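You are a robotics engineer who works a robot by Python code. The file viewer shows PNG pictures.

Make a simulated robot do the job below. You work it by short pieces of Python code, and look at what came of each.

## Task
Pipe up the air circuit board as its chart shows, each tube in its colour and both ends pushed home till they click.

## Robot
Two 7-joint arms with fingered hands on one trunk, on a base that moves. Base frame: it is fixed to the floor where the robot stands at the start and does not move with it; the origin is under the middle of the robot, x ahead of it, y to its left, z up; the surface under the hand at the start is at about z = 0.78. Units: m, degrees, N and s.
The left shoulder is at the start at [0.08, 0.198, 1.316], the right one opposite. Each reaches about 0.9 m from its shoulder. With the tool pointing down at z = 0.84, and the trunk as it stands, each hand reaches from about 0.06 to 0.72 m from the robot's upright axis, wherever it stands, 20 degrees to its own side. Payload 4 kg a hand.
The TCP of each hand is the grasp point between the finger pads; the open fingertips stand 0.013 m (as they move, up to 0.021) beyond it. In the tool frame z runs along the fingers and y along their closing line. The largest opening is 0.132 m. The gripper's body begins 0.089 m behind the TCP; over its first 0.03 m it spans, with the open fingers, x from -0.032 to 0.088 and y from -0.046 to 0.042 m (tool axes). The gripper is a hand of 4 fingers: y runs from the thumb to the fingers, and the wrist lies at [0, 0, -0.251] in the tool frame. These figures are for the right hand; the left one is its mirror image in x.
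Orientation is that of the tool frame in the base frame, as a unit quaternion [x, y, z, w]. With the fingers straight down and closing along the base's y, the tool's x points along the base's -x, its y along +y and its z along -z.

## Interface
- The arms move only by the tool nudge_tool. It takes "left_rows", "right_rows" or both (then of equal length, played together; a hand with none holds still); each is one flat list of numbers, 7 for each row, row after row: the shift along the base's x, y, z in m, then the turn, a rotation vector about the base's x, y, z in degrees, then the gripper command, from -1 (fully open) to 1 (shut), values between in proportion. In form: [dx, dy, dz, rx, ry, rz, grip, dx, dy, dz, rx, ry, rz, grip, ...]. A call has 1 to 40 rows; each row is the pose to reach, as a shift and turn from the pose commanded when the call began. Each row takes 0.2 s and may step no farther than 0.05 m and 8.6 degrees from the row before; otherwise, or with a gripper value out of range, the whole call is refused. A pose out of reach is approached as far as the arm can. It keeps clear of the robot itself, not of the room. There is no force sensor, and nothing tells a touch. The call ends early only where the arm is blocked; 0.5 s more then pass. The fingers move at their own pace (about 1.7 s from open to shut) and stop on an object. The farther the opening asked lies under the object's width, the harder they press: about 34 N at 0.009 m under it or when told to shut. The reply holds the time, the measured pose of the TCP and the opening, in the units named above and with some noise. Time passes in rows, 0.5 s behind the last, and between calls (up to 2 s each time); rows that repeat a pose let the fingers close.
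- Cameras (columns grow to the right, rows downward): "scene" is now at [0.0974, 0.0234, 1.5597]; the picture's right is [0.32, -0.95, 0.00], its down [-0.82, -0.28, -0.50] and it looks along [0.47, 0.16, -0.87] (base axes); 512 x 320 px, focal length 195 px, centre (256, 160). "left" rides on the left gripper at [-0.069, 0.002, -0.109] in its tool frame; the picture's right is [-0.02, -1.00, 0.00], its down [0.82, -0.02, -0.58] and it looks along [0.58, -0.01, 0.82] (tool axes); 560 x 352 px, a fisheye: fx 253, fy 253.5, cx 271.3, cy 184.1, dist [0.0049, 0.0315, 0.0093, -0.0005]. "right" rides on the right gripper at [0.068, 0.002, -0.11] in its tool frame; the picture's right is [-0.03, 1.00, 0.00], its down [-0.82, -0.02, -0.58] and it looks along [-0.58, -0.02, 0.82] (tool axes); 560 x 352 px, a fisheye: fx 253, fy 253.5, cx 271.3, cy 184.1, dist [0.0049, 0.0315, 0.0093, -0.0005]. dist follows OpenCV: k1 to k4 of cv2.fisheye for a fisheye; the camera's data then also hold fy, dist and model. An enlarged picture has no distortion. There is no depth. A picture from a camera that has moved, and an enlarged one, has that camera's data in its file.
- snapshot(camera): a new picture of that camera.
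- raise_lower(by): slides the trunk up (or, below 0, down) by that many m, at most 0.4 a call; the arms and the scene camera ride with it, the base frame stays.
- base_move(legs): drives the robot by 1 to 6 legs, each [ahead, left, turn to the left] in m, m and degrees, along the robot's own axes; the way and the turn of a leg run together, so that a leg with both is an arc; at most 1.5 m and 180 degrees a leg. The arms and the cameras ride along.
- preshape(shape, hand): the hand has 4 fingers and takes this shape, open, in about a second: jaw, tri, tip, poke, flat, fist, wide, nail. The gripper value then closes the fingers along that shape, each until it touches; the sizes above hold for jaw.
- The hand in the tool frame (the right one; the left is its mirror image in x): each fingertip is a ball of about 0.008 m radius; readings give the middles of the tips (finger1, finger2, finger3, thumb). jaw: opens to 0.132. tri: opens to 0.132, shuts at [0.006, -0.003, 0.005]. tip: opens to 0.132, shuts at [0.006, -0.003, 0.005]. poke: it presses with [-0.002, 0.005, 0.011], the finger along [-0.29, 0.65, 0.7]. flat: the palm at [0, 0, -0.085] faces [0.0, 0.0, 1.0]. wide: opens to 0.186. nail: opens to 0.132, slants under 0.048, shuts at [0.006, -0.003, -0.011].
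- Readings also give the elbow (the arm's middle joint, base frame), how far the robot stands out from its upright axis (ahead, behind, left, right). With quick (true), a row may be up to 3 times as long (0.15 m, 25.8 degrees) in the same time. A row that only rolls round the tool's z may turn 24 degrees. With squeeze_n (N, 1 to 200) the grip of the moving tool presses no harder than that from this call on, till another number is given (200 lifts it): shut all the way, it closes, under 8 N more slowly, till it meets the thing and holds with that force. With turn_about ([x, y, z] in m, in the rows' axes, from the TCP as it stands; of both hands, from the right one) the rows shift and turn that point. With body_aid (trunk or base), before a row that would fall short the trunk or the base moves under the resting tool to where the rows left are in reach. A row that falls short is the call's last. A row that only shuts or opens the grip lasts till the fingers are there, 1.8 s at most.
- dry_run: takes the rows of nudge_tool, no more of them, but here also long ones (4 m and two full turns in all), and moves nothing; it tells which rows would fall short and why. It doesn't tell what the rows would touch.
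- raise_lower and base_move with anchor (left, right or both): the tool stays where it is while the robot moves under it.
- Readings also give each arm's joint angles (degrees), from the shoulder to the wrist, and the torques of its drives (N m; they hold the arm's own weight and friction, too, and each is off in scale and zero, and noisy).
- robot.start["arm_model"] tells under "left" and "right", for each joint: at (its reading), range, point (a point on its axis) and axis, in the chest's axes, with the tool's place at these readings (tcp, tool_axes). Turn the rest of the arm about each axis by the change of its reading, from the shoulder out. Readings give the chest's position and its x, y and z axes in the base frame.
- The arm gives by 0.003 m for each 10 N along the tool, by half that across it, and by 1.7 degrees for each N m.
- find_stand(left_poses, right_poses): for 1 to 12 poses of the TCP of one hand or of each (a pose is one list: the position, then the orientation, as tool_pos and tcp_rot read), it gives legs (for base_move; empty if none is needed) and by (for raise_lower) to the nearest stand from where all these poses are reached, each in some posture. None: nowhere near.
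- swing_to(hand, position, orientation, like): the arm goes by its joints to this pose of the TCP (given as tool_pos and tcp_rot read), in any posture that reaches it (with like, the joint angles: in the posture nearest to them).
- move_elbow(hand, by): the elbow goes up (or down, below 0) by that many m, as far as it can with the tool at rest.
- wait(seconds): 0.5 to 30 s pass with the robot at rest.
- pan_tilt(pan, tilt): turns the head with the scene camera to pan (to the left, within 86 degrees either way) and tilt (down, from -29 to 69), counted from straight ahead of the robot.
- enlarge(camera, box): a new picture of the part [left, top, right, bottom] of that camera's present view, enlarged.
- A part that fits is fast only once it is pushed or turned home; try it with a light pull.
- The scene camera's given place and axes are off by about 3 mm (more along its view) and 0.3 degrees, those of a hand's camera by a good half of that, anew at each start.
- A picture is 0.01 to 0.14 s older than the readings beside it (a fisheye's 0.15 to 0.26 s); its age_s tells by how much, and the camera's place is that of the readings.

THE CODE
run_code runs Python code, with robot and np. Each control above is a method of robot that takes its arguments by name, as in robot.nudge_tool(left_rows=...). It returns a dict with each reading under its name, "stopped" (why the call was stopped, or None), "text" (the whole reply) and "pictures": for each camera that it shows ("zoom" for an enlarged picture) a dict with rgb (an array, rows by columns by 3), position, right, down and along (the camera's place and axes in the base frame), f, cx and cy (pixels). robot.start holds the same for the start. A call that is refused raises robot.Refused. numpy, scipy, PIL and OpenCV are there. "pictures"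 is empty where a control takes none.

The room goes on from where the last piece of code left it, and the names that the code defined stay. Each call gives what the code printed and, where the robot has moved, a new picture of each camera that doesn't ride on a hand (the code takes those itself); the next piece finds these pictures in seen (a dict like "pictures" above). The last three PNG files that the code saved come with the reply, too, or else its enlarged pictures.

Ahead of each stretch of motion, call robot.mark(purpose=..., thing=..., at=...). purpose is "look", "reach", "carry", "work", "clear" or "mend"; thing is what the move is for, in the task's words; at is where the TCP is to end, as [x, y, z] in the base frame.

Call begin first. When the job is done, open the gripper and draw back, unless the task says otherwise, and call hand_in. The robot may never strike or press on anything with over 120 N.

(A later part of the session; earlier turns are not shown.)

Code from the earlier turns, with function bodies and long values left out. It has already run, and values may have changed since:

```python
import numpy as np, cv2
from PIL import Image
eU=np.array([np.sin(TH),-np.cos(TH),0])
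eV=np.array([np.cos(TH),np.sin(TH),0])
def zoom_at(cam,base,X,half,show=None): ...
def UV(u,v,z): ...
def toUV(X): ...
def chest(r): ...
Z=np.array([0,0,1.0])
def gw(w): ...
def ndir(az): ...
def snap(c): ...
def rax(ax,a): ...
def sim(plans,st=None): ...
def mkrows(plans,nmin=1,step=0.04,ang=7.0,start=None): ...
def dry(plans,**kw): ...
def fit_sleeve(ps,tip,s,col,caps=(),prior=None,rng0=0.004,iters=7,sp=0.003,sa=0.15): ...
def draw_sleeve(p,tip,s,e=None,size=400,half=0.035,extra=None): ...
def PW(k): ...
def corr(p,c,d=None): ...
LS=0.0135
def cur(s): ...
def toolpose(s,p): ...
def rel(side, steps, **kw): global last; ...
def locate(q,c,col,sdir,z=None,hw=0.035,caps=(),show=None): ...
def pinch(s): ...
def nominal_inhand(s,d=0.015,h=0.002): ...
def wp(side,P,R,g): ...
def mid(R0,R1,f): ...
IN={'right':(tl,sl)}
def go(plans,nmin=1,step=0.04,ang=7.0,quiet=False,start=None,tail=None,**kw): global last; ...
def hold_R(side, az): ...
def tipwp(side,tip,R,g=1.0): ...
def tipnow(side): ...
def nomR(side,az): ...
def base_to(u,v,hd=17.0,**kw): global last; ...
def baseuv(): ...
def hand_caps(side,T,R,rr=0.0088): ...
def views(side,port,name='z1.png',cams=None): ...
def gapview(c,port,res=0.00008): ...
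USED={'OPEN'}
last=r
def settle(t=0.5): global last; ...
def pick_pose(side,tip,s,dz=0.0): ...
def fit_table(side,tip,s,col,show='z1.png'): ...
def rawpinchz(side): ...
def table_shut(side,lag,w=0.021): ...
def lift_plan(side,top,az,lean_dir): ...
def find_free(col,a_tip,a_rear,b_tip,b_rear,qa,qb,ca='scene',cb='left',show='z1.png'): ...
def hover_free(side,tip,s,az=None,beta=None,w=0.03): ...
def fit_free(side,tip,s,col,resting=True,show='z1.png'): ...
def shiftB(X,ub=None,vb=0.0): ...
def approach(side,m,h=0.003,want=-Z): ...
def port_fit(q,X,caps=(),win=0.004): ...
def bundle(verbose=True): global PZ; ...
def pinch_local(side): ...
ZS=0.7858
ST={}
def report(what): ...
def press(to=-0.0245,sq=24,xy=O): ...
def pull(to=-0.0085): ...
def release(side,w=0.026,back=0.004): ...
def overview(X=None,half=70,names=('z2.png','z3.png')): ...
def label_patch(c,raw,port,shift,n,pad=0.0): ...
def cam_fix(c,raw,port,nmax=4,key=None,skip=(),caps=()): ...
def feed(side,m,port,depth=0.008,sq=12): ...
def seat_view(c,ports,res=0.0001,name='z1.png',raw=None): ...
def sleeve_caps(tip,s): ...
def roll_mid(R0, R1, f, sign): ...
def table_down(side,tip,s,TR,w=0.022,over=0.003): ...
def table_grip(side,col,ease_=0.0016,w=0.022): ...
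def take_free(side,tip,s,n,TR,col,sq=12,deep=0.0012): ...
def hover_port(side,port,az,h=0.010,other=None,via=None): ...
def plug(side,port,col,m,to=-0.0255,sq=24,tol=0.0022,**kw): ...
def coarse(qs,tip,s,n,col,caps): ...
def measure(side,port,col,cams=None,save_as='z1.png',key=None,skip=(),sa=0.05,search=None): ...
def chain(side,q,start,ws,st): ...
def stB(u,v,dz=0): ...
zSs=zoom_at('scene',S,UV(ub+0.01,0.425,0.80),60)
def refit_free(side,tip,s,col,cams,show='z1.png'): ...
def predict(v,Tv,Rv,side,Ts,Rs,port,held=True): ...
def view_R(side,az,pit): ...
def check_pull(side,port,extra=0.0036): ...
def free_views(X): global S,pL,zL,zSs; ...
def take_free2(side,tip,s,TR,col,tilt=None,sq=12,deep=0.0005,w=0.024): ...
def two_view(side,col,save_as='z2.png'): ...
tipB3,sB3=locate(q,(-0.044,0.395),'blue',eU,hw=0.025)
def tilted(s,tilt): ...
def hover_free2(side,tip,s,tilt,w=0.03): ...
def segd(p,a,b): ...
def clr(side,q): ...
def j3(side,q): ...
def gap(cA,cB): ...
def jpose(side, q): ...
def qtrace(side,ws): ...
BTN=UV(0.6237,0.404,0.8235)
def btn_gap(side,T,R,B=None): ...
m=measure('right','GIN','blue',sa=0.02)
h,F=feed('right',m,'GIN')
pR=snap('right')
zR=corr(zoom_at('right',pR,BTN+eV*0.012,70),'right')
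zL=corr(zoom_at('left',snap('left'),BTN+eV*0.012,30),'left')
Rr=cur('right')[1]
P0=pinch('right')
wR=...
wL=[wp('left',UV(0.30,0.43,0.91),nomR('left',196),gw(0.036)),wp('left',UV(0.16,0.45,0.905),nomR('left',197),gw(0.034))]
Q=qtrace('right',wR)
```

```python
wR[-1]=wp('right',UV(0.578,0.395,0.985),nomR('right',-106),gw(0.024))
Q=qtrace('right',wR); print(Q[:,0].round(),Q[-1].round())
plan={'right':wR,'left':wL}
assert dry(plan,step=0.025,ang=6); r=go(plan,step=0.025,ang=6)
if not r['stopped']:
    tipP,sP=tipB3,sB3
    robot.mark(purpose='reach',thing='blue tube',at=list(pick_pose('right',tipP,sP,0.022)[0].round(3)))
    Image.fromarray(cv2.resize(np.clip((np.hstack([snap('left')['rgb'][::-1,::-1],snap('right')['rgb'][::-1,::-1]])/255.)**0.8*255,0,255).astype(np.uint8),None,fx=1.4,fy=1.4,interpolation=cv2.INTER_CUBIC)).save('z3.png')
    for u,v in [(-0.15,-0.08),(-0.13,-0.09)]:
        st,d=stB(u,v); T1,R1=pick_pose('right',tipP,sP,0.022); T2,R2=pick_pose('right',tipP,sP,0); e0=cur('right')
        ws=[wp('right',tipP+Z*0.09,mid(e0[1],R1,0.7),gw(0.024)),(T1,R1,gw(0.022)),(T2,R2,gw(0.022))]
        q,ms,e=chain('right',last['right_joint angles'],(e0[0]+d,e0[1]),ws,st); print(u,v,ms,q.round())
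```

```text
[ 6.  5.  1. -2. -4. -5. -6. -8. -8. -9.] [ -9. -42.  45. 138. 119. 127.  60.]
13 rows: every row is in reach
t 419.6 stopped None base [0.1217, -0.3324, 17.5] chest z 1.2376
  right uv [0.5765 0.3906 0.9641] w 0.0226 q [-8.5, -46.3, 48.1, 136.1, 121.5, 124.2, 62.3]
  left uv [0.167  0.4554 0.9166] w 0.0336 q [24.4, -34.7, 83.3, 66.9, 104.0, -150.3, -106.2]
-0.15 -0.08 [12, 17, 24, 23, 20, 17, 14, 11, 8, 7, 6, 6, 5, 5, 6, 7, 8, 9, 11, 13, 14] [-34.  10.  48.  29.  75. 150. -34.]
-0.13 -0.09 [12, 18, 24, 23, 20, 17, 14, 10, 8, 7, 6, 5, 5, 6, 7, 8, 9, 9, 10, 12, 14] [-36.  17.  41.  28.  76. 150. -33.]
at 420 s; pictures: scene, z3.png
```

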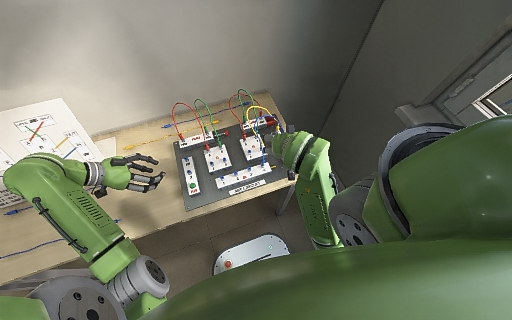

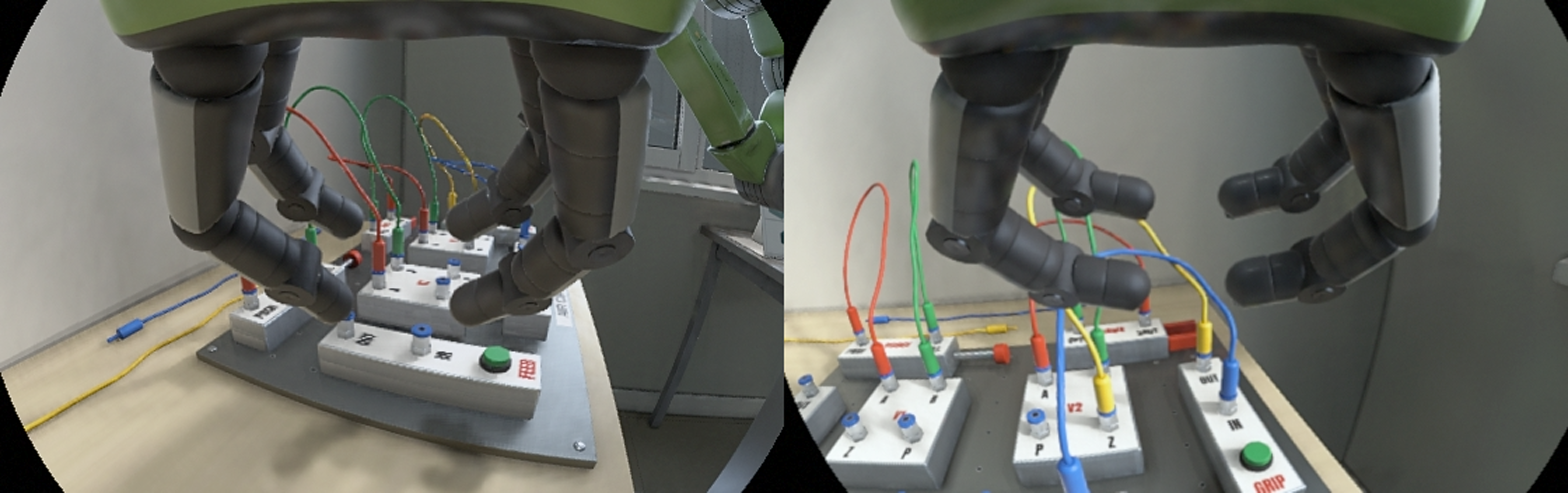

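```python
base_to(-0.15,-0.085); print(baseuv())
S=snap('scene'); q=corr(zoom_at('scene',S,UV(-0.04,0.40,ZS),42),'scene'); Image.fromarray(q['rgb']).save('z2.png')
try: tipP,sP=locate(q,(-0.044,0.395),'blue',eU,hw=0.03)
except AssertionError as e: print(e)
T1,R1=pick_pose('right',tipP,sP,0.022); R0=cur('right')[1]
plan={'right':[wp('right',tipP+sP*0.01+Z*0.085-eV*0.01,mid(R0,R1,0.45),gw(0.024)),(T1,R1,gw(0.022))]}
sim(plan); assert dry(plan); r=go(plan); settle()
tipP,sP,TR,info=fit_table('right',tipP,sP,'blue')
```

```text
t 422.9 stopped None base [-0.1292, 0.1199, 17.3] chest z 1.2386
  left uv [-0.3364  0.3613  0.9164] w 0.0336 q [24.3, -34.7, 83.3, 67.0, 103.9, -150.3, -106.1]
  right uv [0.0735 0.298  0.9644] w 0.0226 q [-8.4, -46.2, 48.0, 136.1, 121.6, 124.1, 62.3]
[-0.15469977 -0.08447859]
sleeve tip [-0.0159  0.3943  0.7858] az -2.1 [57] 0.0 area 362
right 20 [13, 18, 25, 27, 24, 23, 21, 21, 20, 18, 16, 15, 14, 13, 13, 13, 13, 12, 12, 11] [-34.   9.  53.  27.  72. 153. -39.]
20 rows: every row is in reach
t 428.1 stopped None base [-0.1293, 0.12, 17.3] chest z 1.2368
  right uv [-0.0293  0.3955  0.8196] w 0.0226 q [-34.2, 6.3, 64.7, 13.1, 79.0, 145.9, -29.7]
sleeve tip [-0.0163  0.394   0.7858] az -2.4 [55] 0.03 [-1.38] cam-reading [-0.6 -1.4 -0.8]
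at 429 s; pictures: scene, z2.png, z1.png
```

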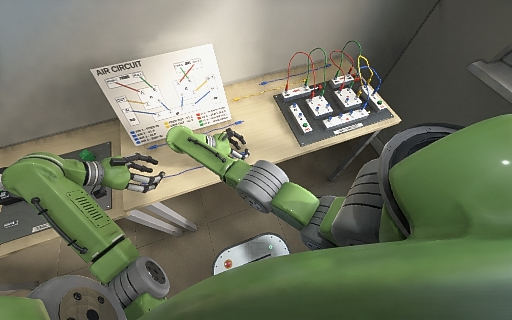

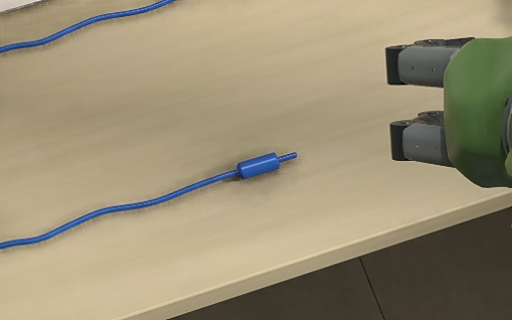

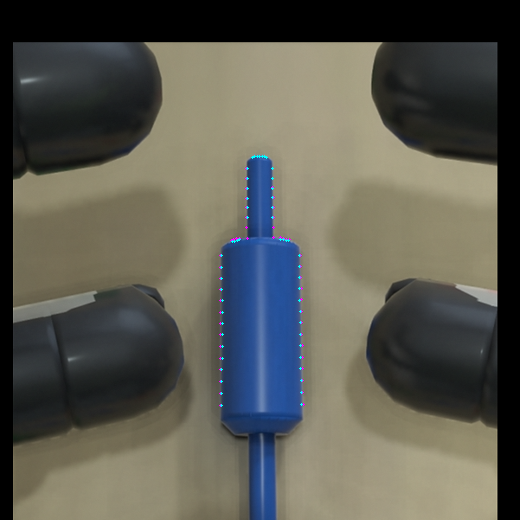

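```python
dz,F=table_down('right',tipP,sP,TR,over=0.0025)
if dz<0.0014: table_grip('right','blue')
```

```text
down: pinch raw z 0.7885 err [-1.4 -0.1  2. ] force [ -3.2   2.5 -12.8] tips [0.0197, 0.02, -0.018, -0.0196] None
shut: pinch raw z 0.7884 tips [0.0052, 0.0118, -0.0105, -0.0079]
tips [0.0043, 0.0118, -0.0105, -0.0079]
right d=21.2 below=4.4 y=0.5 pitch=-0.9 yaw=0.3 [24] 0.09 [-0.02]
at 433 s; pictures: scene, z1.png
```

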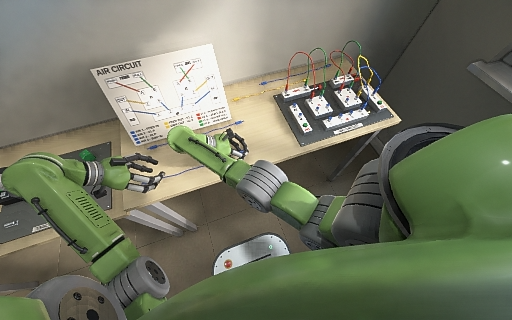

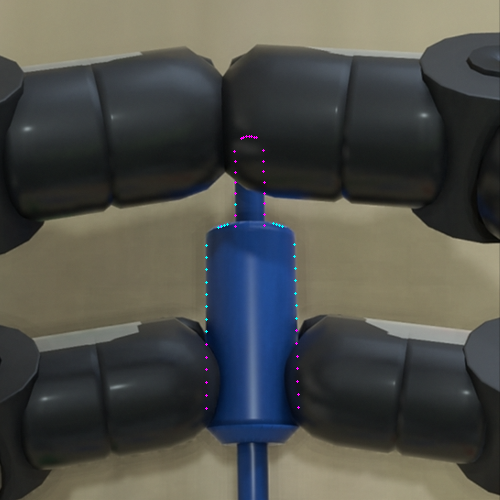

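```python
ub=baseuv()[0]; top=UV(ub+0.20,0.388,1.035)
plan=lift_plan('right',top,-82,eU); robot.mark(purpose='carry',thing='blue tube',at=list(plan['right'][-1][0].round(3)))
sim(plan); assert dry(plan,step=0.025,ang=6.5); go(plan,step=0.025,ang=6.5); settle()
print(last['right_fingertips'])
free_views(UV(ub+0.04,0.43,0.80))
```

```text
right 21 [16, 16, 18, 20, 21, 22, 22, 21, 21, 20, 20, 20, 20, 20, 21, 21, 22, 22, 23, 23, 24] [  4. -28.  61. 115. 135. 140.  28.]
23 rows: every row is in reach
t 438.1 stopped None base [-0.1293, 0.12, 17.3] chest z 1.2372
  right uv [0.0453 0.3826 1.0153] w 0.0028 q [4.8, -36.7, 71.2, 109.4, 141.0, 132.0, 33.1]
[[0.0178, 0.0043, -0.0117], [-0.0185, 0.0118, -0.0114], [-0.0183, -0.0105, -0.0124], [0.0172, -0.0079, -0.0114]]
(320, 512, 3) (560, 560, 3)
at 441 s; pictures: scene, z1.png, z2.png
```

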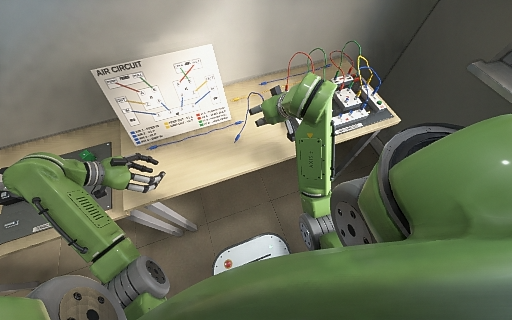

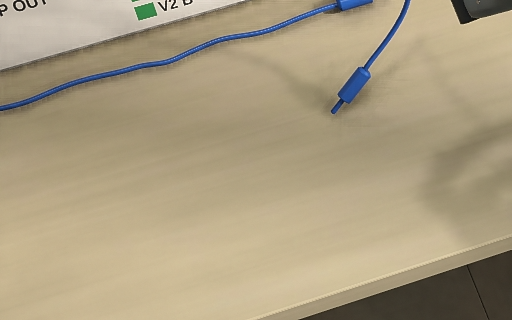

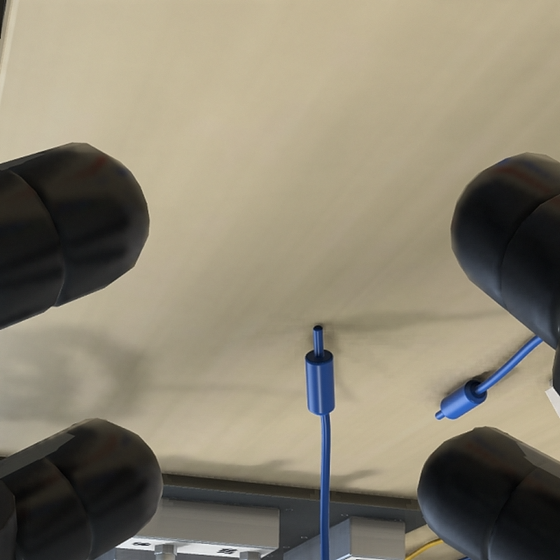

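```python
tipL,sL=find_free('blue',(334,113),(366,70),(318,326),(322,413),zSs,zL)
base_to(-0.05,-0.05); settle(); print(baseuv())
free_views(tipL+Z*0.02+eU*0.015)
```

```text
free end [-0.0523  0.4636  0.7807] [-0.703 -0.337 -0.626] [57, 59] 0.24 tri res [0.0009 0.0009]
t 446.1 stopped None base [-0.0667, 0.0273, 17.4] chest z 1.2369
  left uv [-0.2298  0.3963  0.9163] w 0.0336 q [24.3, -34.8, 83.7, 66.8, 104.1, -150.5, -105.8]
  right uv [0.1529 0.4172 1.016 ] w 0.0028 q [4.7, -36.8, 71.3, 109.3, 140.8, 132.1, 33.1]
[-0.04714829 -0.05455904]
(320, 512, 3) (560, 560, 3)
at 447 s; pictures: scene, z1.png, z2.png
```

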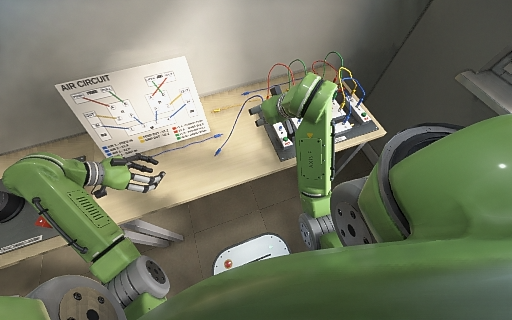

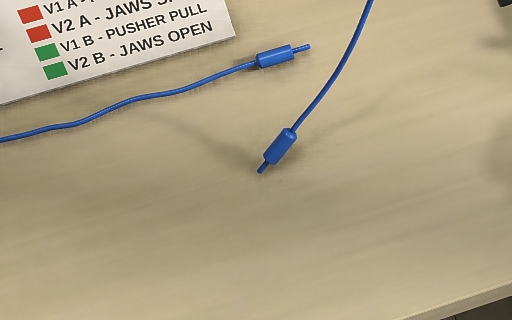

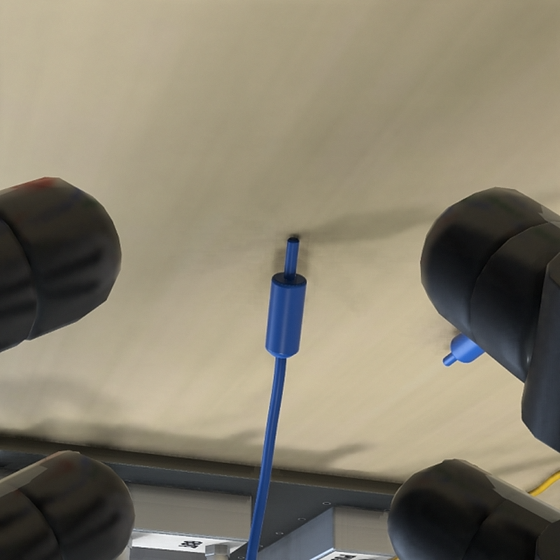

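```python
tipL,sL=find_free('blue',(259,172),(292,131),(293,239),(281,356),zSs,zL,show='z2.png')
plan=hover_free2('left',tipL,sL,46); sim(plan)
if dry(plan):
    robot.mark(purpose='reach',thing='blue tube, other end',at=list(plan['left'][-1][0].round(3)))
    go(plan); settle(); s_a=sL.copy()
    tipL,sL,TR=fit_free('left',tipL,sL,'blue')
```

```text
free end [-0.0407  0.4666  0.7786] [-0.743 -0.163 -0.649] [55, 59] 0.16 tri res [0.0006 0.0006]
tilt of sleeve 49.6 tool dir [-0.14 -0.03 -0.99] n [-0.68 -0.15  0.72]
left 9 [12, 13, 14, 15, 16, 18, 21, 24, 25] [ -29.   16.   51.   36.   47. -139.  -86.]
9 rows: every row is in reach
t 449.0 stopped None base [-0.0667, 0.0273, 17.4] chest z 1.2358
  left uv [-0.0157  0.4737  0.8302] w 0.0298 q [-28.9, 14.7, 51.8, 37.6, 47.9, -140.4, -85.1]
free end [-0.0422  0.465   0.7809] [-0.764 -0.162 -0.624] moved [-1.4 -1.6  2.3] [55] 0.16 [-0.64] cam-reading [0.  1.4 0.3]
at 450 s; pictures: scene, z2.png, z1.png
```

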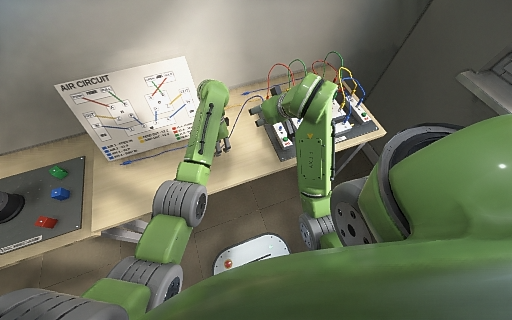

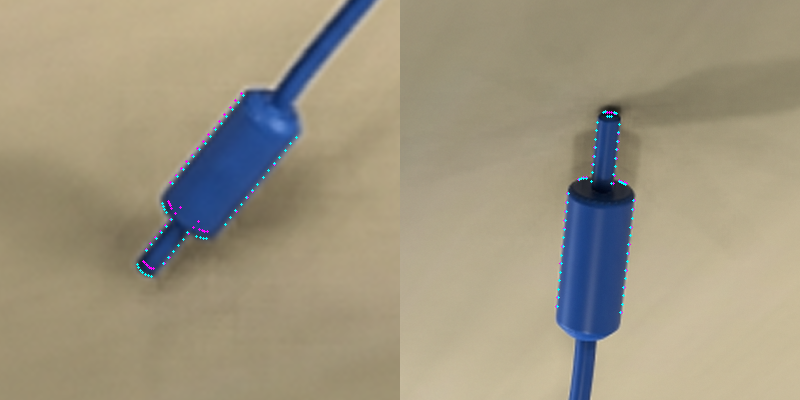

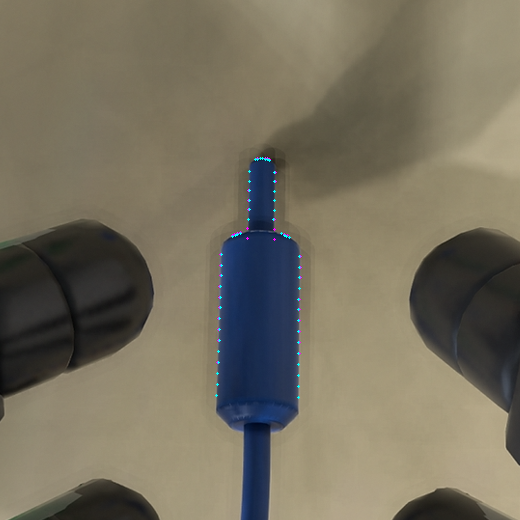

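```python
sA=0.7*sL+0.3*s_a; sA/=np.linalg.norm(sA)
take_free2('left',tipL,sA,TR,'blue',tilt=47,deep=-0.0012,w=0.022)
IN['right']=(nominal_inhand('right',0.0208,0.003)[0]+np.array([0,0.0004,0]),nominal_inhand('right')[1])
for UB,VB in [(0.27,-0.04),(0.25,-0.06)]:
    st,d=stB(UB,VB)
    wL=[tipwp('left',tipnow('left')+Z*0.045+eU*0.005,mid(cur('left')[1],hold_R('left',188),0.35)),tipwp('left',UV(0.43,0.45,0.885)-d,hold_R('left',188))]
    wR=[tipwp('right',UV(0.455,0.345,0.915)-d,view_R('right',-102,8))]
    qL,ms,eL=chain('left',last['left_joint angles'],cur('left'),wL,chest(last)); print(UB,VB,'L',ms,qL.round())
    q,ms,e=chain('left',qL,(eL[0]+d,eL[1]),[tipwp('left',PW('V2P')+Z*0.01,hold_R('left',188)),tipwp('left',PW('V2P')-Z*0.026,hold_R('left',188))],st); print('  ',ms,q.round())
    qR,ms,eR=chain('right',last['right_joint angles'],cur('right'),wR,chest(last)); print('R',ms,qR.round(),qtrace('right',wR)[:,0].round())
    q,ms,e=chain('right',qR,(eR[0]+d,eR[1]),[tipwp('right',PW('AIR3')+Z*0.024,hold_R('right',-110)),tipwp('right',PW('AIR3')-Z*0.026,hold_R('right',-110))],st); print('  ',ms,q.round())
    print('gap',gap(hand_caps('left',eL[0],eL[1]),hand_caps('right',eR[0],eR[1])))
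Ts,Rs,_=tipwp('left',PW('V2P')+Z*0.003,hold_R('left',188))
for u,v,z,az,pit in [(0.455,0.345,0.915,-102,8),(0.455,0.345,0.90,-102,10),(0.46,0.345,0.89,-100,10),(0.47,0.34,0.90,-100,8)]:
    Tv,Rv,_=tipwp('right',UV(u,v,z),view_R('right',az,pit)); print(predict('right',Tv,Rv,'left',Ts,Rs,'V2P'),gap(hand_caps('left',Ts+Z*0.02,Rs),hand_caps('right',Tv,Rv)))
```

```text
tips [0.0132, 0.0068, -0.0068, -0.013]
left d=18.8 below=7.1 y=0.6 pitch=6.4 yaw=-0.4 [42] 0.24 [-0.12]
0.27 -0.04 L [28, 27, 27, 28, 30, 34, 38, 44, 47, 49] [ -24.    0.   46.   76.   74. -115.  -96.]
   [51, 56, 60, 57, 56] [ -30.   10.   30.   70.   63.  -96. -108.]
R [27, 17, 7, 2, 1] [-28. -45.  25. 146. 120. 103.  88.] [  4.   1.  -1.  -5.  -9. -15. -21. -26. -28.]
   [5, 15, 24, 26, 27] [-20. -37.  30. 120. 127.  96.  97.]
gap 0.042608760158125494
0.25 -0.06 L [28, 27, 27, 28, 31, 35, 40, 46, 50, 52] [ -25.    6.   43.   71.   72. -112.  -98.]
   [54, 59, 57, 54, 53] [ -31.   16.   27.   63.   62.  -93. -111.]
R [26, 19, 9, 5, 4] [-17. -44.  27. 143. 129.  99.  81.] [  4.   2.  -1.  -4.  -7. -12. -15. -17.]
   [9, 18, 27, 29, 30] [-13. -35.  30. 117. 132.  94.  92.]
gap 0.042608760158125494
... ... ... Ox. OOO px [265. 109.] dist 0.288 az -104 el 24 0.059563292845504254
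... ... O.. OOO OOO px [265. 117.] dist 0.282 az -104 el 20 0.058021604880840696
... ... OOO OOO OOO px [266. 125.] dist 0.277 az -102 el 18 0.05679536258442272
... ... OOO OOO OOO px [275. 121.] dist 0.284 az -99 el 21 0.06112153684097746
at 452 s; pictures: scene, z2.png
```

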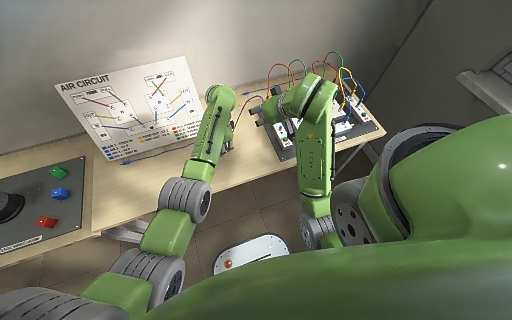

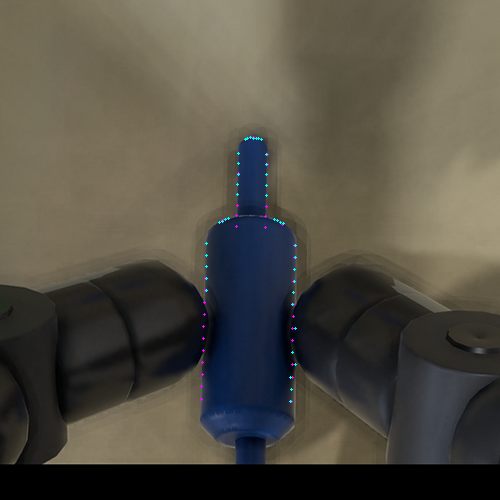

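```python
b=np.radians(5); tl0,s0,n0=nominal_inhand('left',0.0168,0.001); s1=s0*np.cos(b)+n0*np.sin(b); IN['left']=(pinch_local('left')-n0*0.001+s1*(0.0168+LS),s1)
tl,sl=two_view('left','blue')
Ts,Rs,_=tipwp('left',PW('V2P')+Z*0.003,hold_R('left',188))
for UB,VB,u,v,z,az,pit in [(0.25,-0.06,0.46,0.365,0.93,-102,0),(0.25,-0.06,0.465,0.37,0.92,-104,3),(0.25,-0.07,0.465,0.37,0.92,-104,4)]:
    st,d=stB(UB,VB); Tv,Rv,_=tipwp('right',UV(u,v,z),view_R('right',az,pit)); wR=[(Tv-d,Rv,1.0)]; Q=qtrace('right',wR)
    print(predict('right',Tv,Rv,'left',Ts,Rs,'V2P'),round(gap(hand_caps('left',Ts+Z*0.02,Rs),hand_caps('right',Tv,Rv)),3),round(gap(hand_caps('left',*tipwp('left',UV(0.43,0.46,0.885),Rs)[:2]),hand_caps('right',Tv,Rv)),3),Q[-1].round(),Q[:,0].round())
```

```text
left d=17.4 below=4.1 y=0.7 pitch=5.3 yaw=-0.5 [42, 6] 0.18
... ... xxx xxx OOO px [265. 106.] dist 0.280 az -104 el 32 0.039 0.027 [-10. -40.  46. 130. 126. 120.  63.] [  4.   2.  -1.  -4.  -7.  -9. -10.]
... ... .x. xxx OOO px [272. 104.] dist 0.269 az -104 el 30 0.032 0.024 [-11. -41.  41. 131. 128. 111.  71.] [  4.   2.  -0.  -2.  -5.  -8. -10. -11.]
... ... .x. xxx OOO px [272. 102.] dist 0.268 az -104 el 29 0.033 0.025 [-11. -40.  42. 130. 129. 109.  72.] [  4.   2.  -0.  -3.  -5.  -8. -10. -11.]
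at 452 s; pictures: z2.png
```

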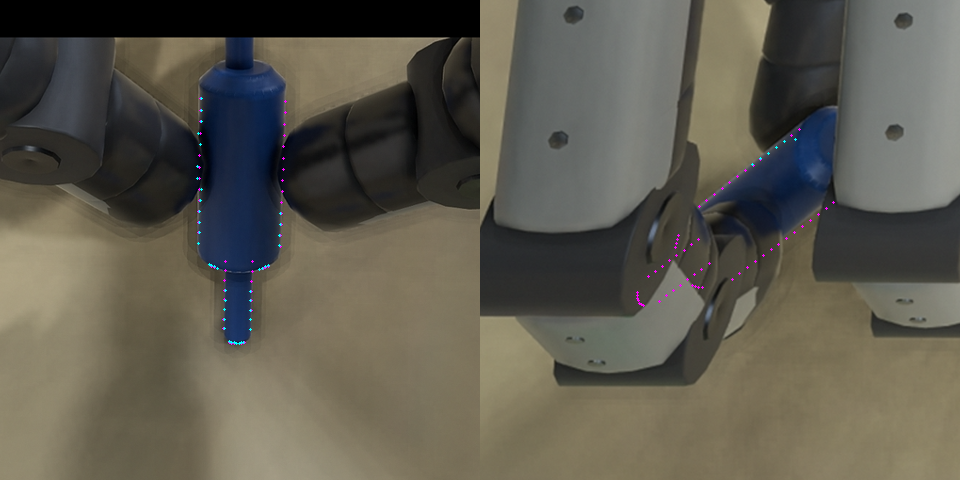

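```python
IN['left']=(pinch_local('left')-n0*0.0025+s1*(0.017+LS),s1)
UB,VB=0.25,-0.055; st,d=stB(UB,VB)
wL=[tipwp('left',tipnow('left')+Z*0.045+eU*0.005,mid(cur('left')[1],hold_R('left',188),0.35)),tipwp('left',UV(0.425,0.452,0.885)-d,hold_R('left',188))]
wR=[tipwp('right',UV(0.465,0.362,0.92)-d,view_R('right',-104,3))]
plan={'left':wL,'right':wR}
robot.mark(purpose='carry',thing='blue tube to V2 P',at=list(tipwp('left',PW('V2P')+Z*0.01,hold_R('left',188))[0].round(3)))
assert dry(plan,step=0.025,ang=6); r=go(plan,step=0.025,ang=6); print(last['left_fingertips'])
if not r['stopped']:
    base_to(UB,VB); print(baseuv(),last['left_fingertips'],last['right_fingertips'])
    overview(UV(0.46,0.45,0.92),70)
```

```text
11 rows: every row is in reach
t 454.6 stopped None base [-0.0667, 0.0274, 17.4] chest z 1.2331
  left uv [0.1328 0.454  0.9291] w 0.0039 q [-26.2, 0.2, 56.3, 61.7, 68.7, -109.2, -100.9]
  right uv [0.1642 0.3523 0.9363] w 0.0028 q [-11.4, -47.1, 45.5, 132.1, 128.3, 109.8, 72.7]
[[-0.0173, 0.0114, 0.005], [0.0179, 0.0048, 0.0037], [0.0178, -0.0051, 0.0037], [-0.0192, -0.01, 0.0048]]
t 465.6 stopped None base [0.0286, -0.2568, 17.0] chest z 1.2327
  left uv [0.4342 0.4524 0.9291] w 0.0039 q [-26.2, 0.2, 56.3, 61.7, 68.7, -109.2, -100.9]
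  right uv [0.4669 0.3507 0.9344] w 0.0028 q [-11.3, -47.0, 45.5, 132.0, 128.4, 109.8, 72.6]
[ 0.25260443 -0.05436178] [[-0.0173, 0.0114, 0.005], [0.0179, 0.0048, 0.0037], [0.0178, -0.0051, 0.0037], [-0.0189, -0.0086, 0.005]] [[0.0178, 0.0043, -0.0117], [-0.0185, 0.0118, -0.0114], [-0.0183, -0.0105, -0.0124], [0.0172, -0.0079, -0.0114]]
at 466 s; pictures: scene, z2.png, z3.png
```

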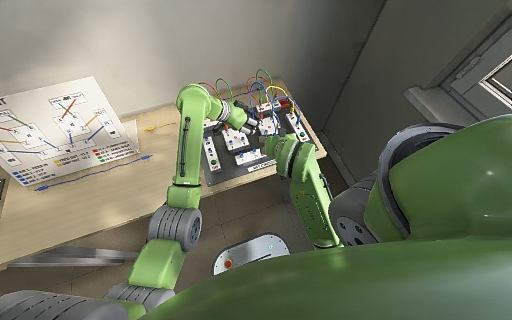

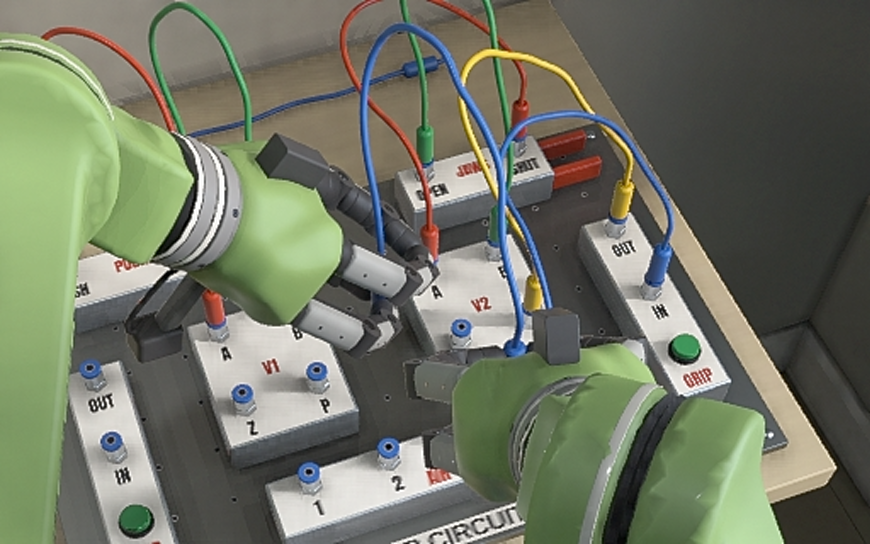

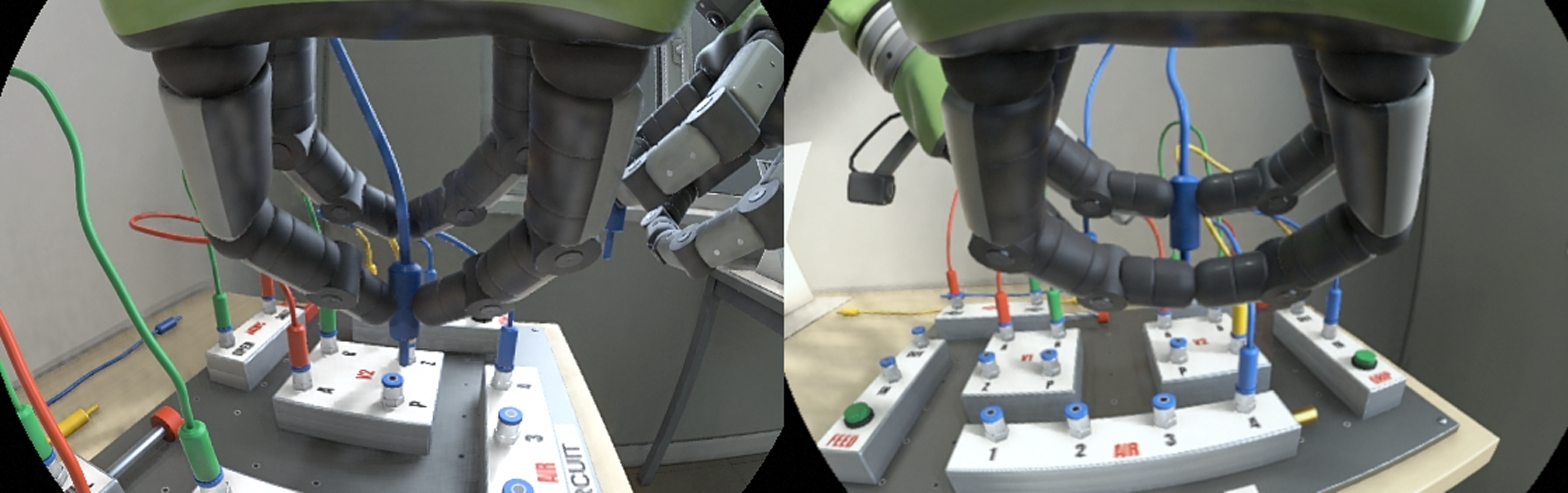

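```python
hover_port('left','V2P',188,h=0.010)
m=measure('left','V2P','blue',key='t',sa=0.06)
```

```text
6 rows: every row is in reach
right marks ['V2P', 'AIR3', 'V1P', 'AIR2'] shift [-0.4  0.  -0.7] res [0.02, 0.65, 0.13, 0.16] 
left marks ['V2P', 'AIR3'] shift [ 0.9  0.4 -0.9] res [0.01, 0.46] 
  left d=15.0 below=1.8 y=0.9 pitch=5.7 yaw=-0.5 [33, 28] 0.22 [-0.5  -0.59]
  tip-port mm (u,v,z) [-0.19  0.14 11.17] tilt deg (u,v) [-0.9  0.5]
at 468 s; pictures: scene, z1.png
```

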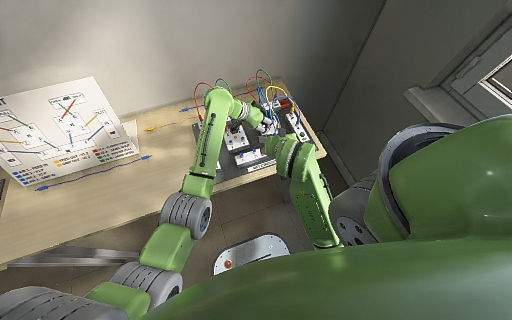

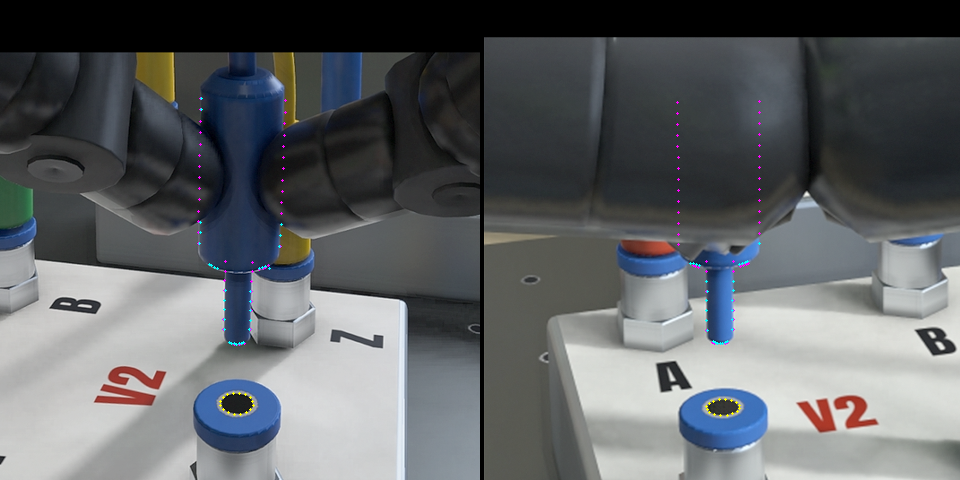

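```python
def plug2(side,port,col,m,to=-0.0255,sq=24,h0=0.004):
    approach(side,m,h=h0); m=measure(side,port,col,sa=0.02); off=np.linalg.norm((m['tip']-m['X'])[:2])
    if off>0.0022 or not 0.0008<m['tip'][2]-m['X'][2]<0.007: print('not on line'); return m,False
    h,F=feed(side,m,port)
    if h>-0.0028: print('not in the bore?'); views(side,port,'z2.png'); return m,False
    press(to,sq); settle(); report('settled'); views(side,port,'z2.png'); return m,True
m,ok=plug2('left','V2P','blue',m); print(ok)
```

```text
right marks ['V2P', 'AIR3', 'V1P', 'AIR2'] shift [-0.4  0.  -0.7] res [0.02, 0.65, 0.13, 0.16] 
left marks ['V2P', 'AIR3'] shift [ 1.4  0.8 -1.1] res [0.02, 0.65] 
  left d=15.9 below=4.2 y=0.7 pitch=11.0 yaw=0.1 [35, 23] 0.53 [-1.23 -0.73]
  tip-port mm (u,v,z) [-0.94 -1.27  3.19] tilt deg (u,v) [-4.9 -1.2]
fed tip -4.0 mm (commanded -8.0) drift [2.5 2.8] force [-1.2  0.1 -2.4] tips [0.0114, 0.0048, -0.0051, -0.0086] None
pressed tip -15.5 mm (commanded -25.5) drift [-0.8  1.6] force [  2.2   3.6 -13.7] tips [0.0088, 0.0036, -0.0046, -0.0042] None
settled tip -15.5 mm (commanded -25.5) drift [-0.8  1.6] force [  2.7   3.8 -13.8] tips [0.0088, 0.0036, -0.0046, -0.0042] None
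True
at 474 s; pictures: scene, z1.png, z2.png
```

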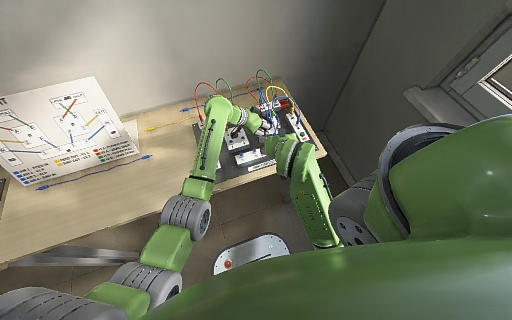

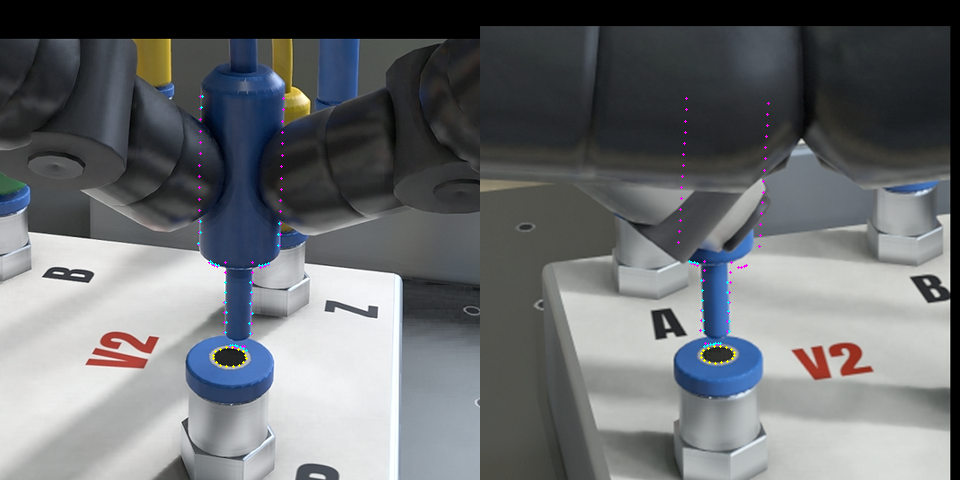

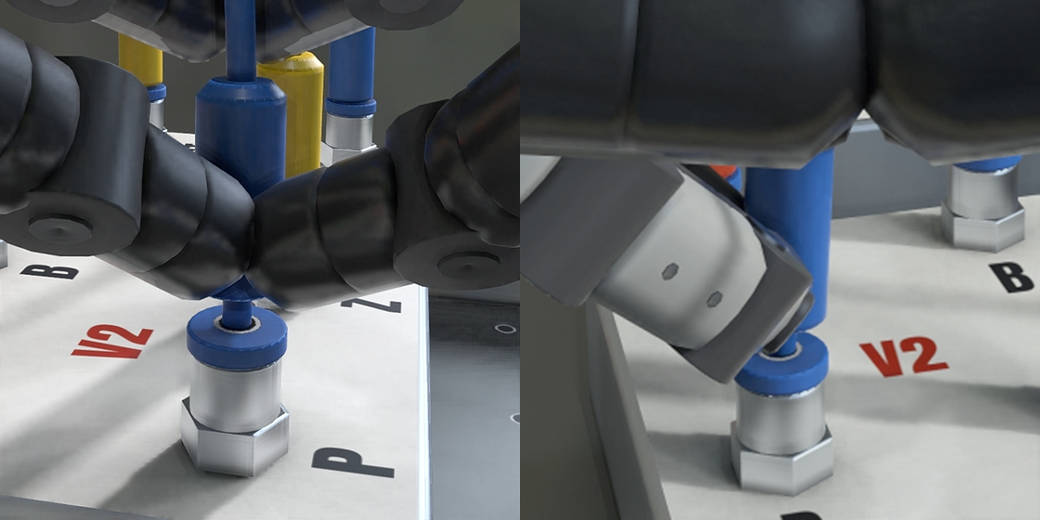

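```python
robot.mark(purpose='mend',thing='blue tube end in V2 P, slipped from the pinch',at=list((cur('left')[0]+Z*0.008).round(3)))
rel('left',[(Z*0.005,1.0),(Z*0.009,1.0),(Z*0.009,gw(0.026))],squeeze_n=14); settle()
print(last['left_fingertips'],(toUV(pinch('left')-PW('V2P'))*1000).round(1))
Image.fromarray(np.hstack(seat_view('left',['V2P'],name=None)+seat_view('right',['V2P'],name=None))).save('z3.png')
views('left','V2P','z2.png')
```

```text
[[-0.0182, 0.0211, 0.0052], [0.0179, 0.0214, 0.0049], [0.0181, -0.021, 0.0041], [-0.018, -0.0205, 0.0059]] [-3.6  1.4 14.7]
at 475 s; pictures: scene, z3.png, z2.png
```

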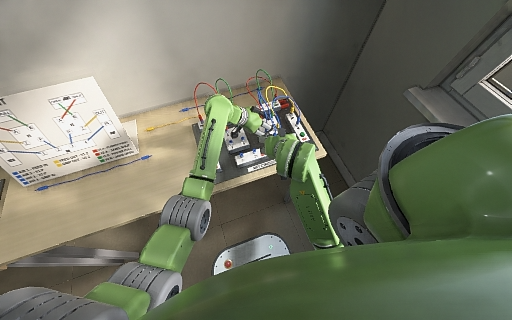

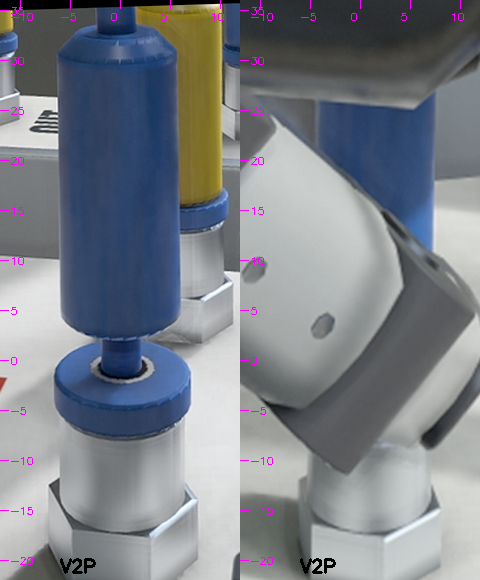

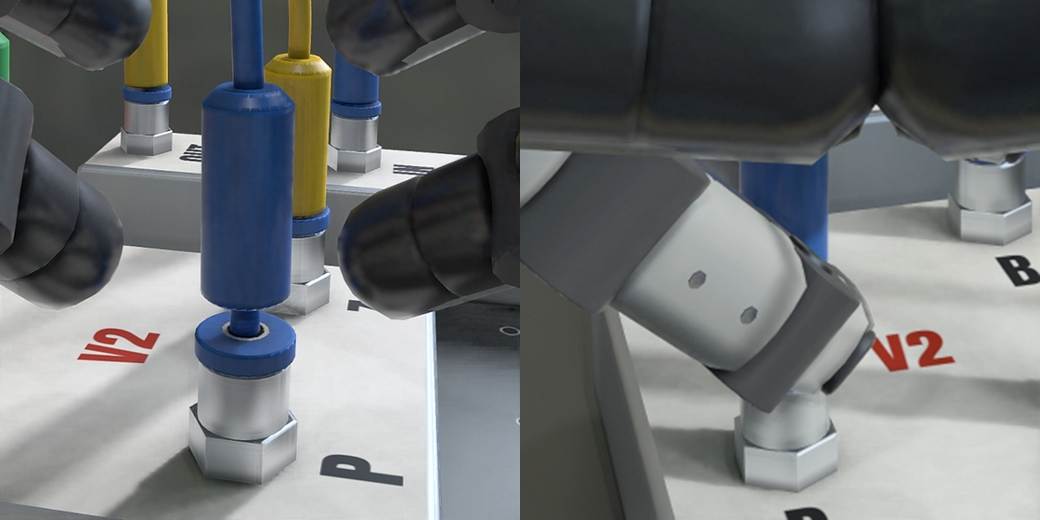

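```python
p=snap('left'); T,R=toolpose('left',p); X=PW('V2P'); tip0=X-Z*(LS-0.0047); IN['left']=(R.inv().apply(tip0-T-UV(0.001,0.0005,-0.001)+UV(0,0,0)),R.inv().apply(-Z))
pr=snap('right'); Tr,Rr=toolpose('right',pr); caps=hand_caps('left',T,R)+hand_caps('right',Tr,Rr)
fx=cam_fix('left',p,'V2P',skip=('V2P',),caps=caps); fr=cam_fix('right',pr,'V2P',skip=('V2P',),caps=caps)
q=corr(zoom_at('left',p,X+Z*0.015,60),'left'); 
pri=lambda t,s: np.repeat(np.concatenate([(s+Z)/0.01,[(t[2]-tip0[2])/0.002],[(t-tip0)@ndir(188)/0.001]]),10)
tipF,sF,info=fit_sleeve([q],tip0,-Z,'blue',caps=caps+[(X-Z*k,0.0068) for k in (0.004,0.008,0.012)],rng0=0.003,prior=pri)
Image.fromarray(draw_sleeve(q,tipF,sF,info['obs'][0][3],520,0.04)[::-1,::-1]).save('z1.png')
Pc=T+R.apply(pinch_local('left')); print('sleeve tip - port',(toUV(tipF-X)*1000).round(1),'pinch(cam) - port',(toUV(Pc-X)*1000).round(1),'pinch(read)',(toUV(pinch('left')-X)*1000).round(1))
```

```text
left marks ['AIR3'] shift [1.2 0.4 0.5] res [0.96] label: match 0.99, sideways -0.9 mm, along -0.6
right marks ['AIR3', 'V1P', 'AIR2', 'AIR1'] shift [-0.3  0.3  1.1] res [0.34, 0.23, 0.27, 0.11] 
sleeve tip - port [ 0.2 -0.1 -9.2] pinch(cam) - port [-4.5  1.5 14.6] pinch(read) [-3.6  1.4 14.7]
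at 475 s; pictures: z1.png
```

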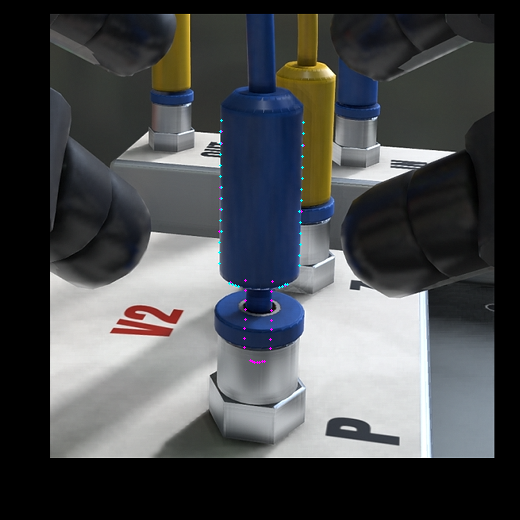

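```python
sh=UV(0.0038,-0.0012,0.0075)-UV(0,0,0); tq0=last['left_joint torques']
rel('left',[(sh*0.55,gw(0.024)),(sh,gw(0.022)),(sh,1.0)],squeeze_n=14); print('tips',[t[1] for t in last['left_fingertips']])
ST.update(tq0=tq0,T0=cur('left')[0].copy(),h0=-0.009,cmd=-0.009,side='left',port='V2P'); report('gripped')
views('left','V2P','z1.png')
tp=[t[1] for t in last['left_fingertips']]
if tp[0]-tp[3]>0.020:
    robot.mark(purpose='work',thing='blue tube end into V2 P',at=list((cur('left')[0]-Z*0.005).round(3)))
    press(-0.0245,22); settle(); report('settled'); views('left','V2P','z2.png')
```

```text
tips [0.0136, 0.007, -0.0073, -0.0119]
gripped tip -9.0 mm (commanded -9.0) drift [0. 0.] force [ 1.   0.9 -0.4] tips [0.0136, 0.007, -0.0073, -0.0119] None
pressed tip -16.3 mm (commanded -24.5) drift [ 0.7 -0.7] force [ -1.3   0.7 -11.2] tips [0.012, 0.0048, -0.0056, -0.0089] None
settled tip -16.4 mm (commanded -24.5) drift [ 0.8 -0.7] force [ -2.4  -0.7 -10.9] tips [0.012, 0.0048, -0.0056, -0.0089] None
at 479 s; pictures: scene, z1.png, z2.png
```

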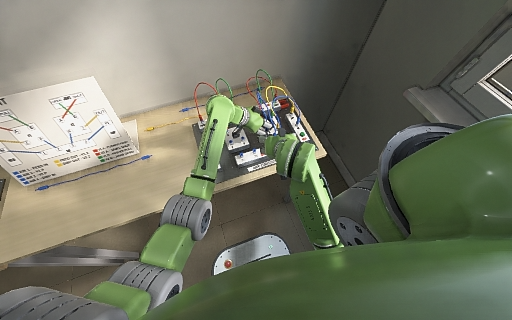

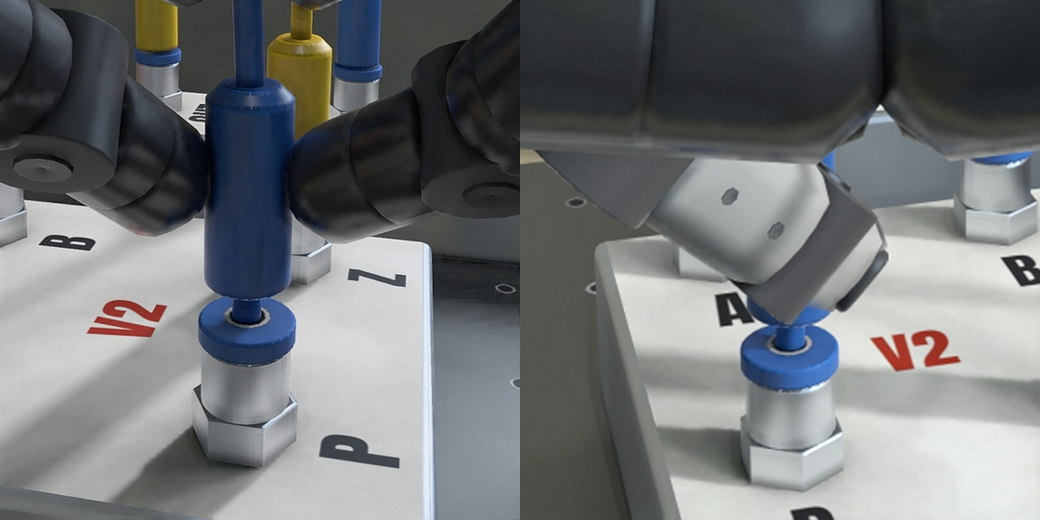

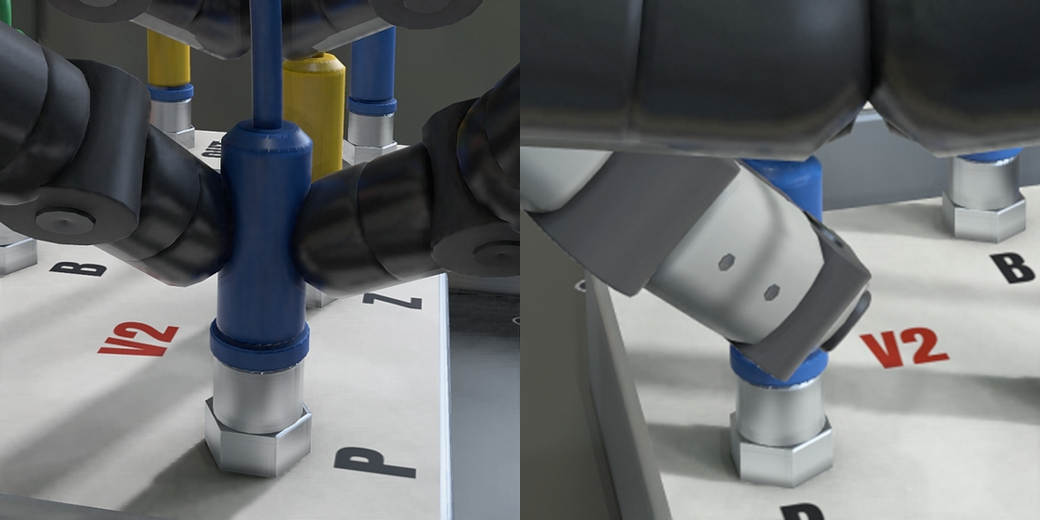

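```python
print(check_pull('left','V2P',0.0056))
```

```text
pulled tip -13.2 mm (commanded -10.8) drift [ 0.3 -1.2] force [ 1.  -3.2  6.2] tips [0.012, 0.0048, -0.0056, -0.0103] None
held tip -13.2 mm (commanded -10.8) drift [ 0.4 -1.2] force [ 1.2 -3.3  6.2] tips [0.012, 0.0048, -0.0056, -0.0103] None
True
at 481 s; pictures: scene, z3.png
```

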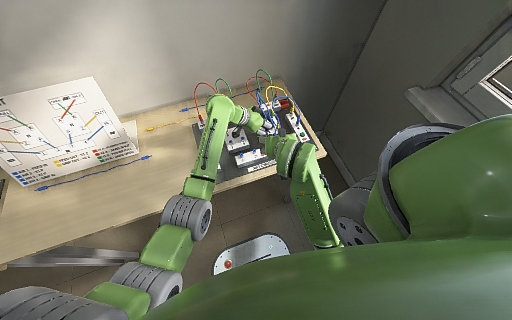

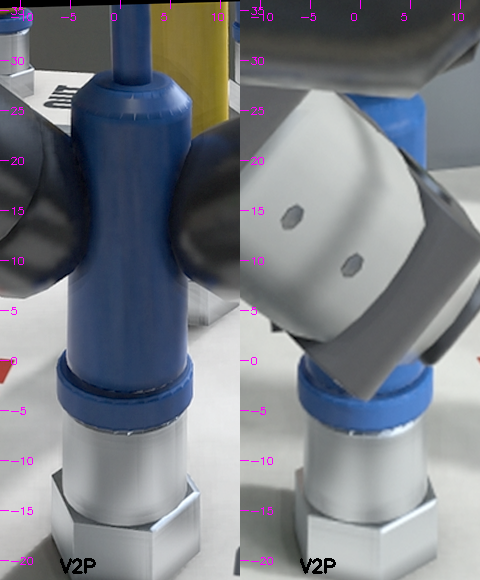

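```python
USED.add('V2P')
def plan_gap(plan,**kw):
    _,tr=mkrows(plan,**kw); n=len(list(tr.values())[0][0]); g=[]
    for i in range(n):
        c=[hand_caps(s,*( (tr[s][0][i],tr[s][1][i]) if s in tr else cur(s))) for s in ('left','right')]; g.append(gap(*c))
    return np.round(g,3)
robot.mark(purpose='clear',thing='blue tube end in V2 P',at=list(wp('left',UV(0.315,0.405,0.89),nomR('left',180),0)[0].round(3)))
release('left',0.026,0.003)
Rl=cur('left')[1]
wL=[wp('left',PW('V2P')+ndir(188)*0.06+Z*0.038,Rl,gw(0.03)),wp('left',UV(0.36,0.44,0.885),nomR('left',183),gw(0.038)),wp('left',UV(0.315,0.405,0.89),nomR('left',180),gw(0.042))]
Rh=hold_R('right',-110); wR=[tipwp('right',PW('AIR3')+Z*0.05-eV*0.018,Rh),tipwp('right',PW('AIR3')+Z*0.024,Rh)]
plan={'left':wL,'right':wR}; g=plan_gap(plan,step=0.02,ang=6); print(g, qtrace('right',wR)[-1].round())
Ts,Rs,_=tipwp('right',PW('AIR3')+Z*0.004,Rh); print(predict('left',*wL[-1][:2],'right',Ts,Rs,'AIR3',False))
```

```text
[0.047 0.038 0.028 0.018 0.013 0.012 0.015 0.019 0.026 0.036 0.044 0.046] [-14. -36.  38. 121. 126. 106.  84.]
... ... ... xxx xxx px [261. 152.] dist 0.284 az 178 el 24
at 482 s; pictures: scene
```

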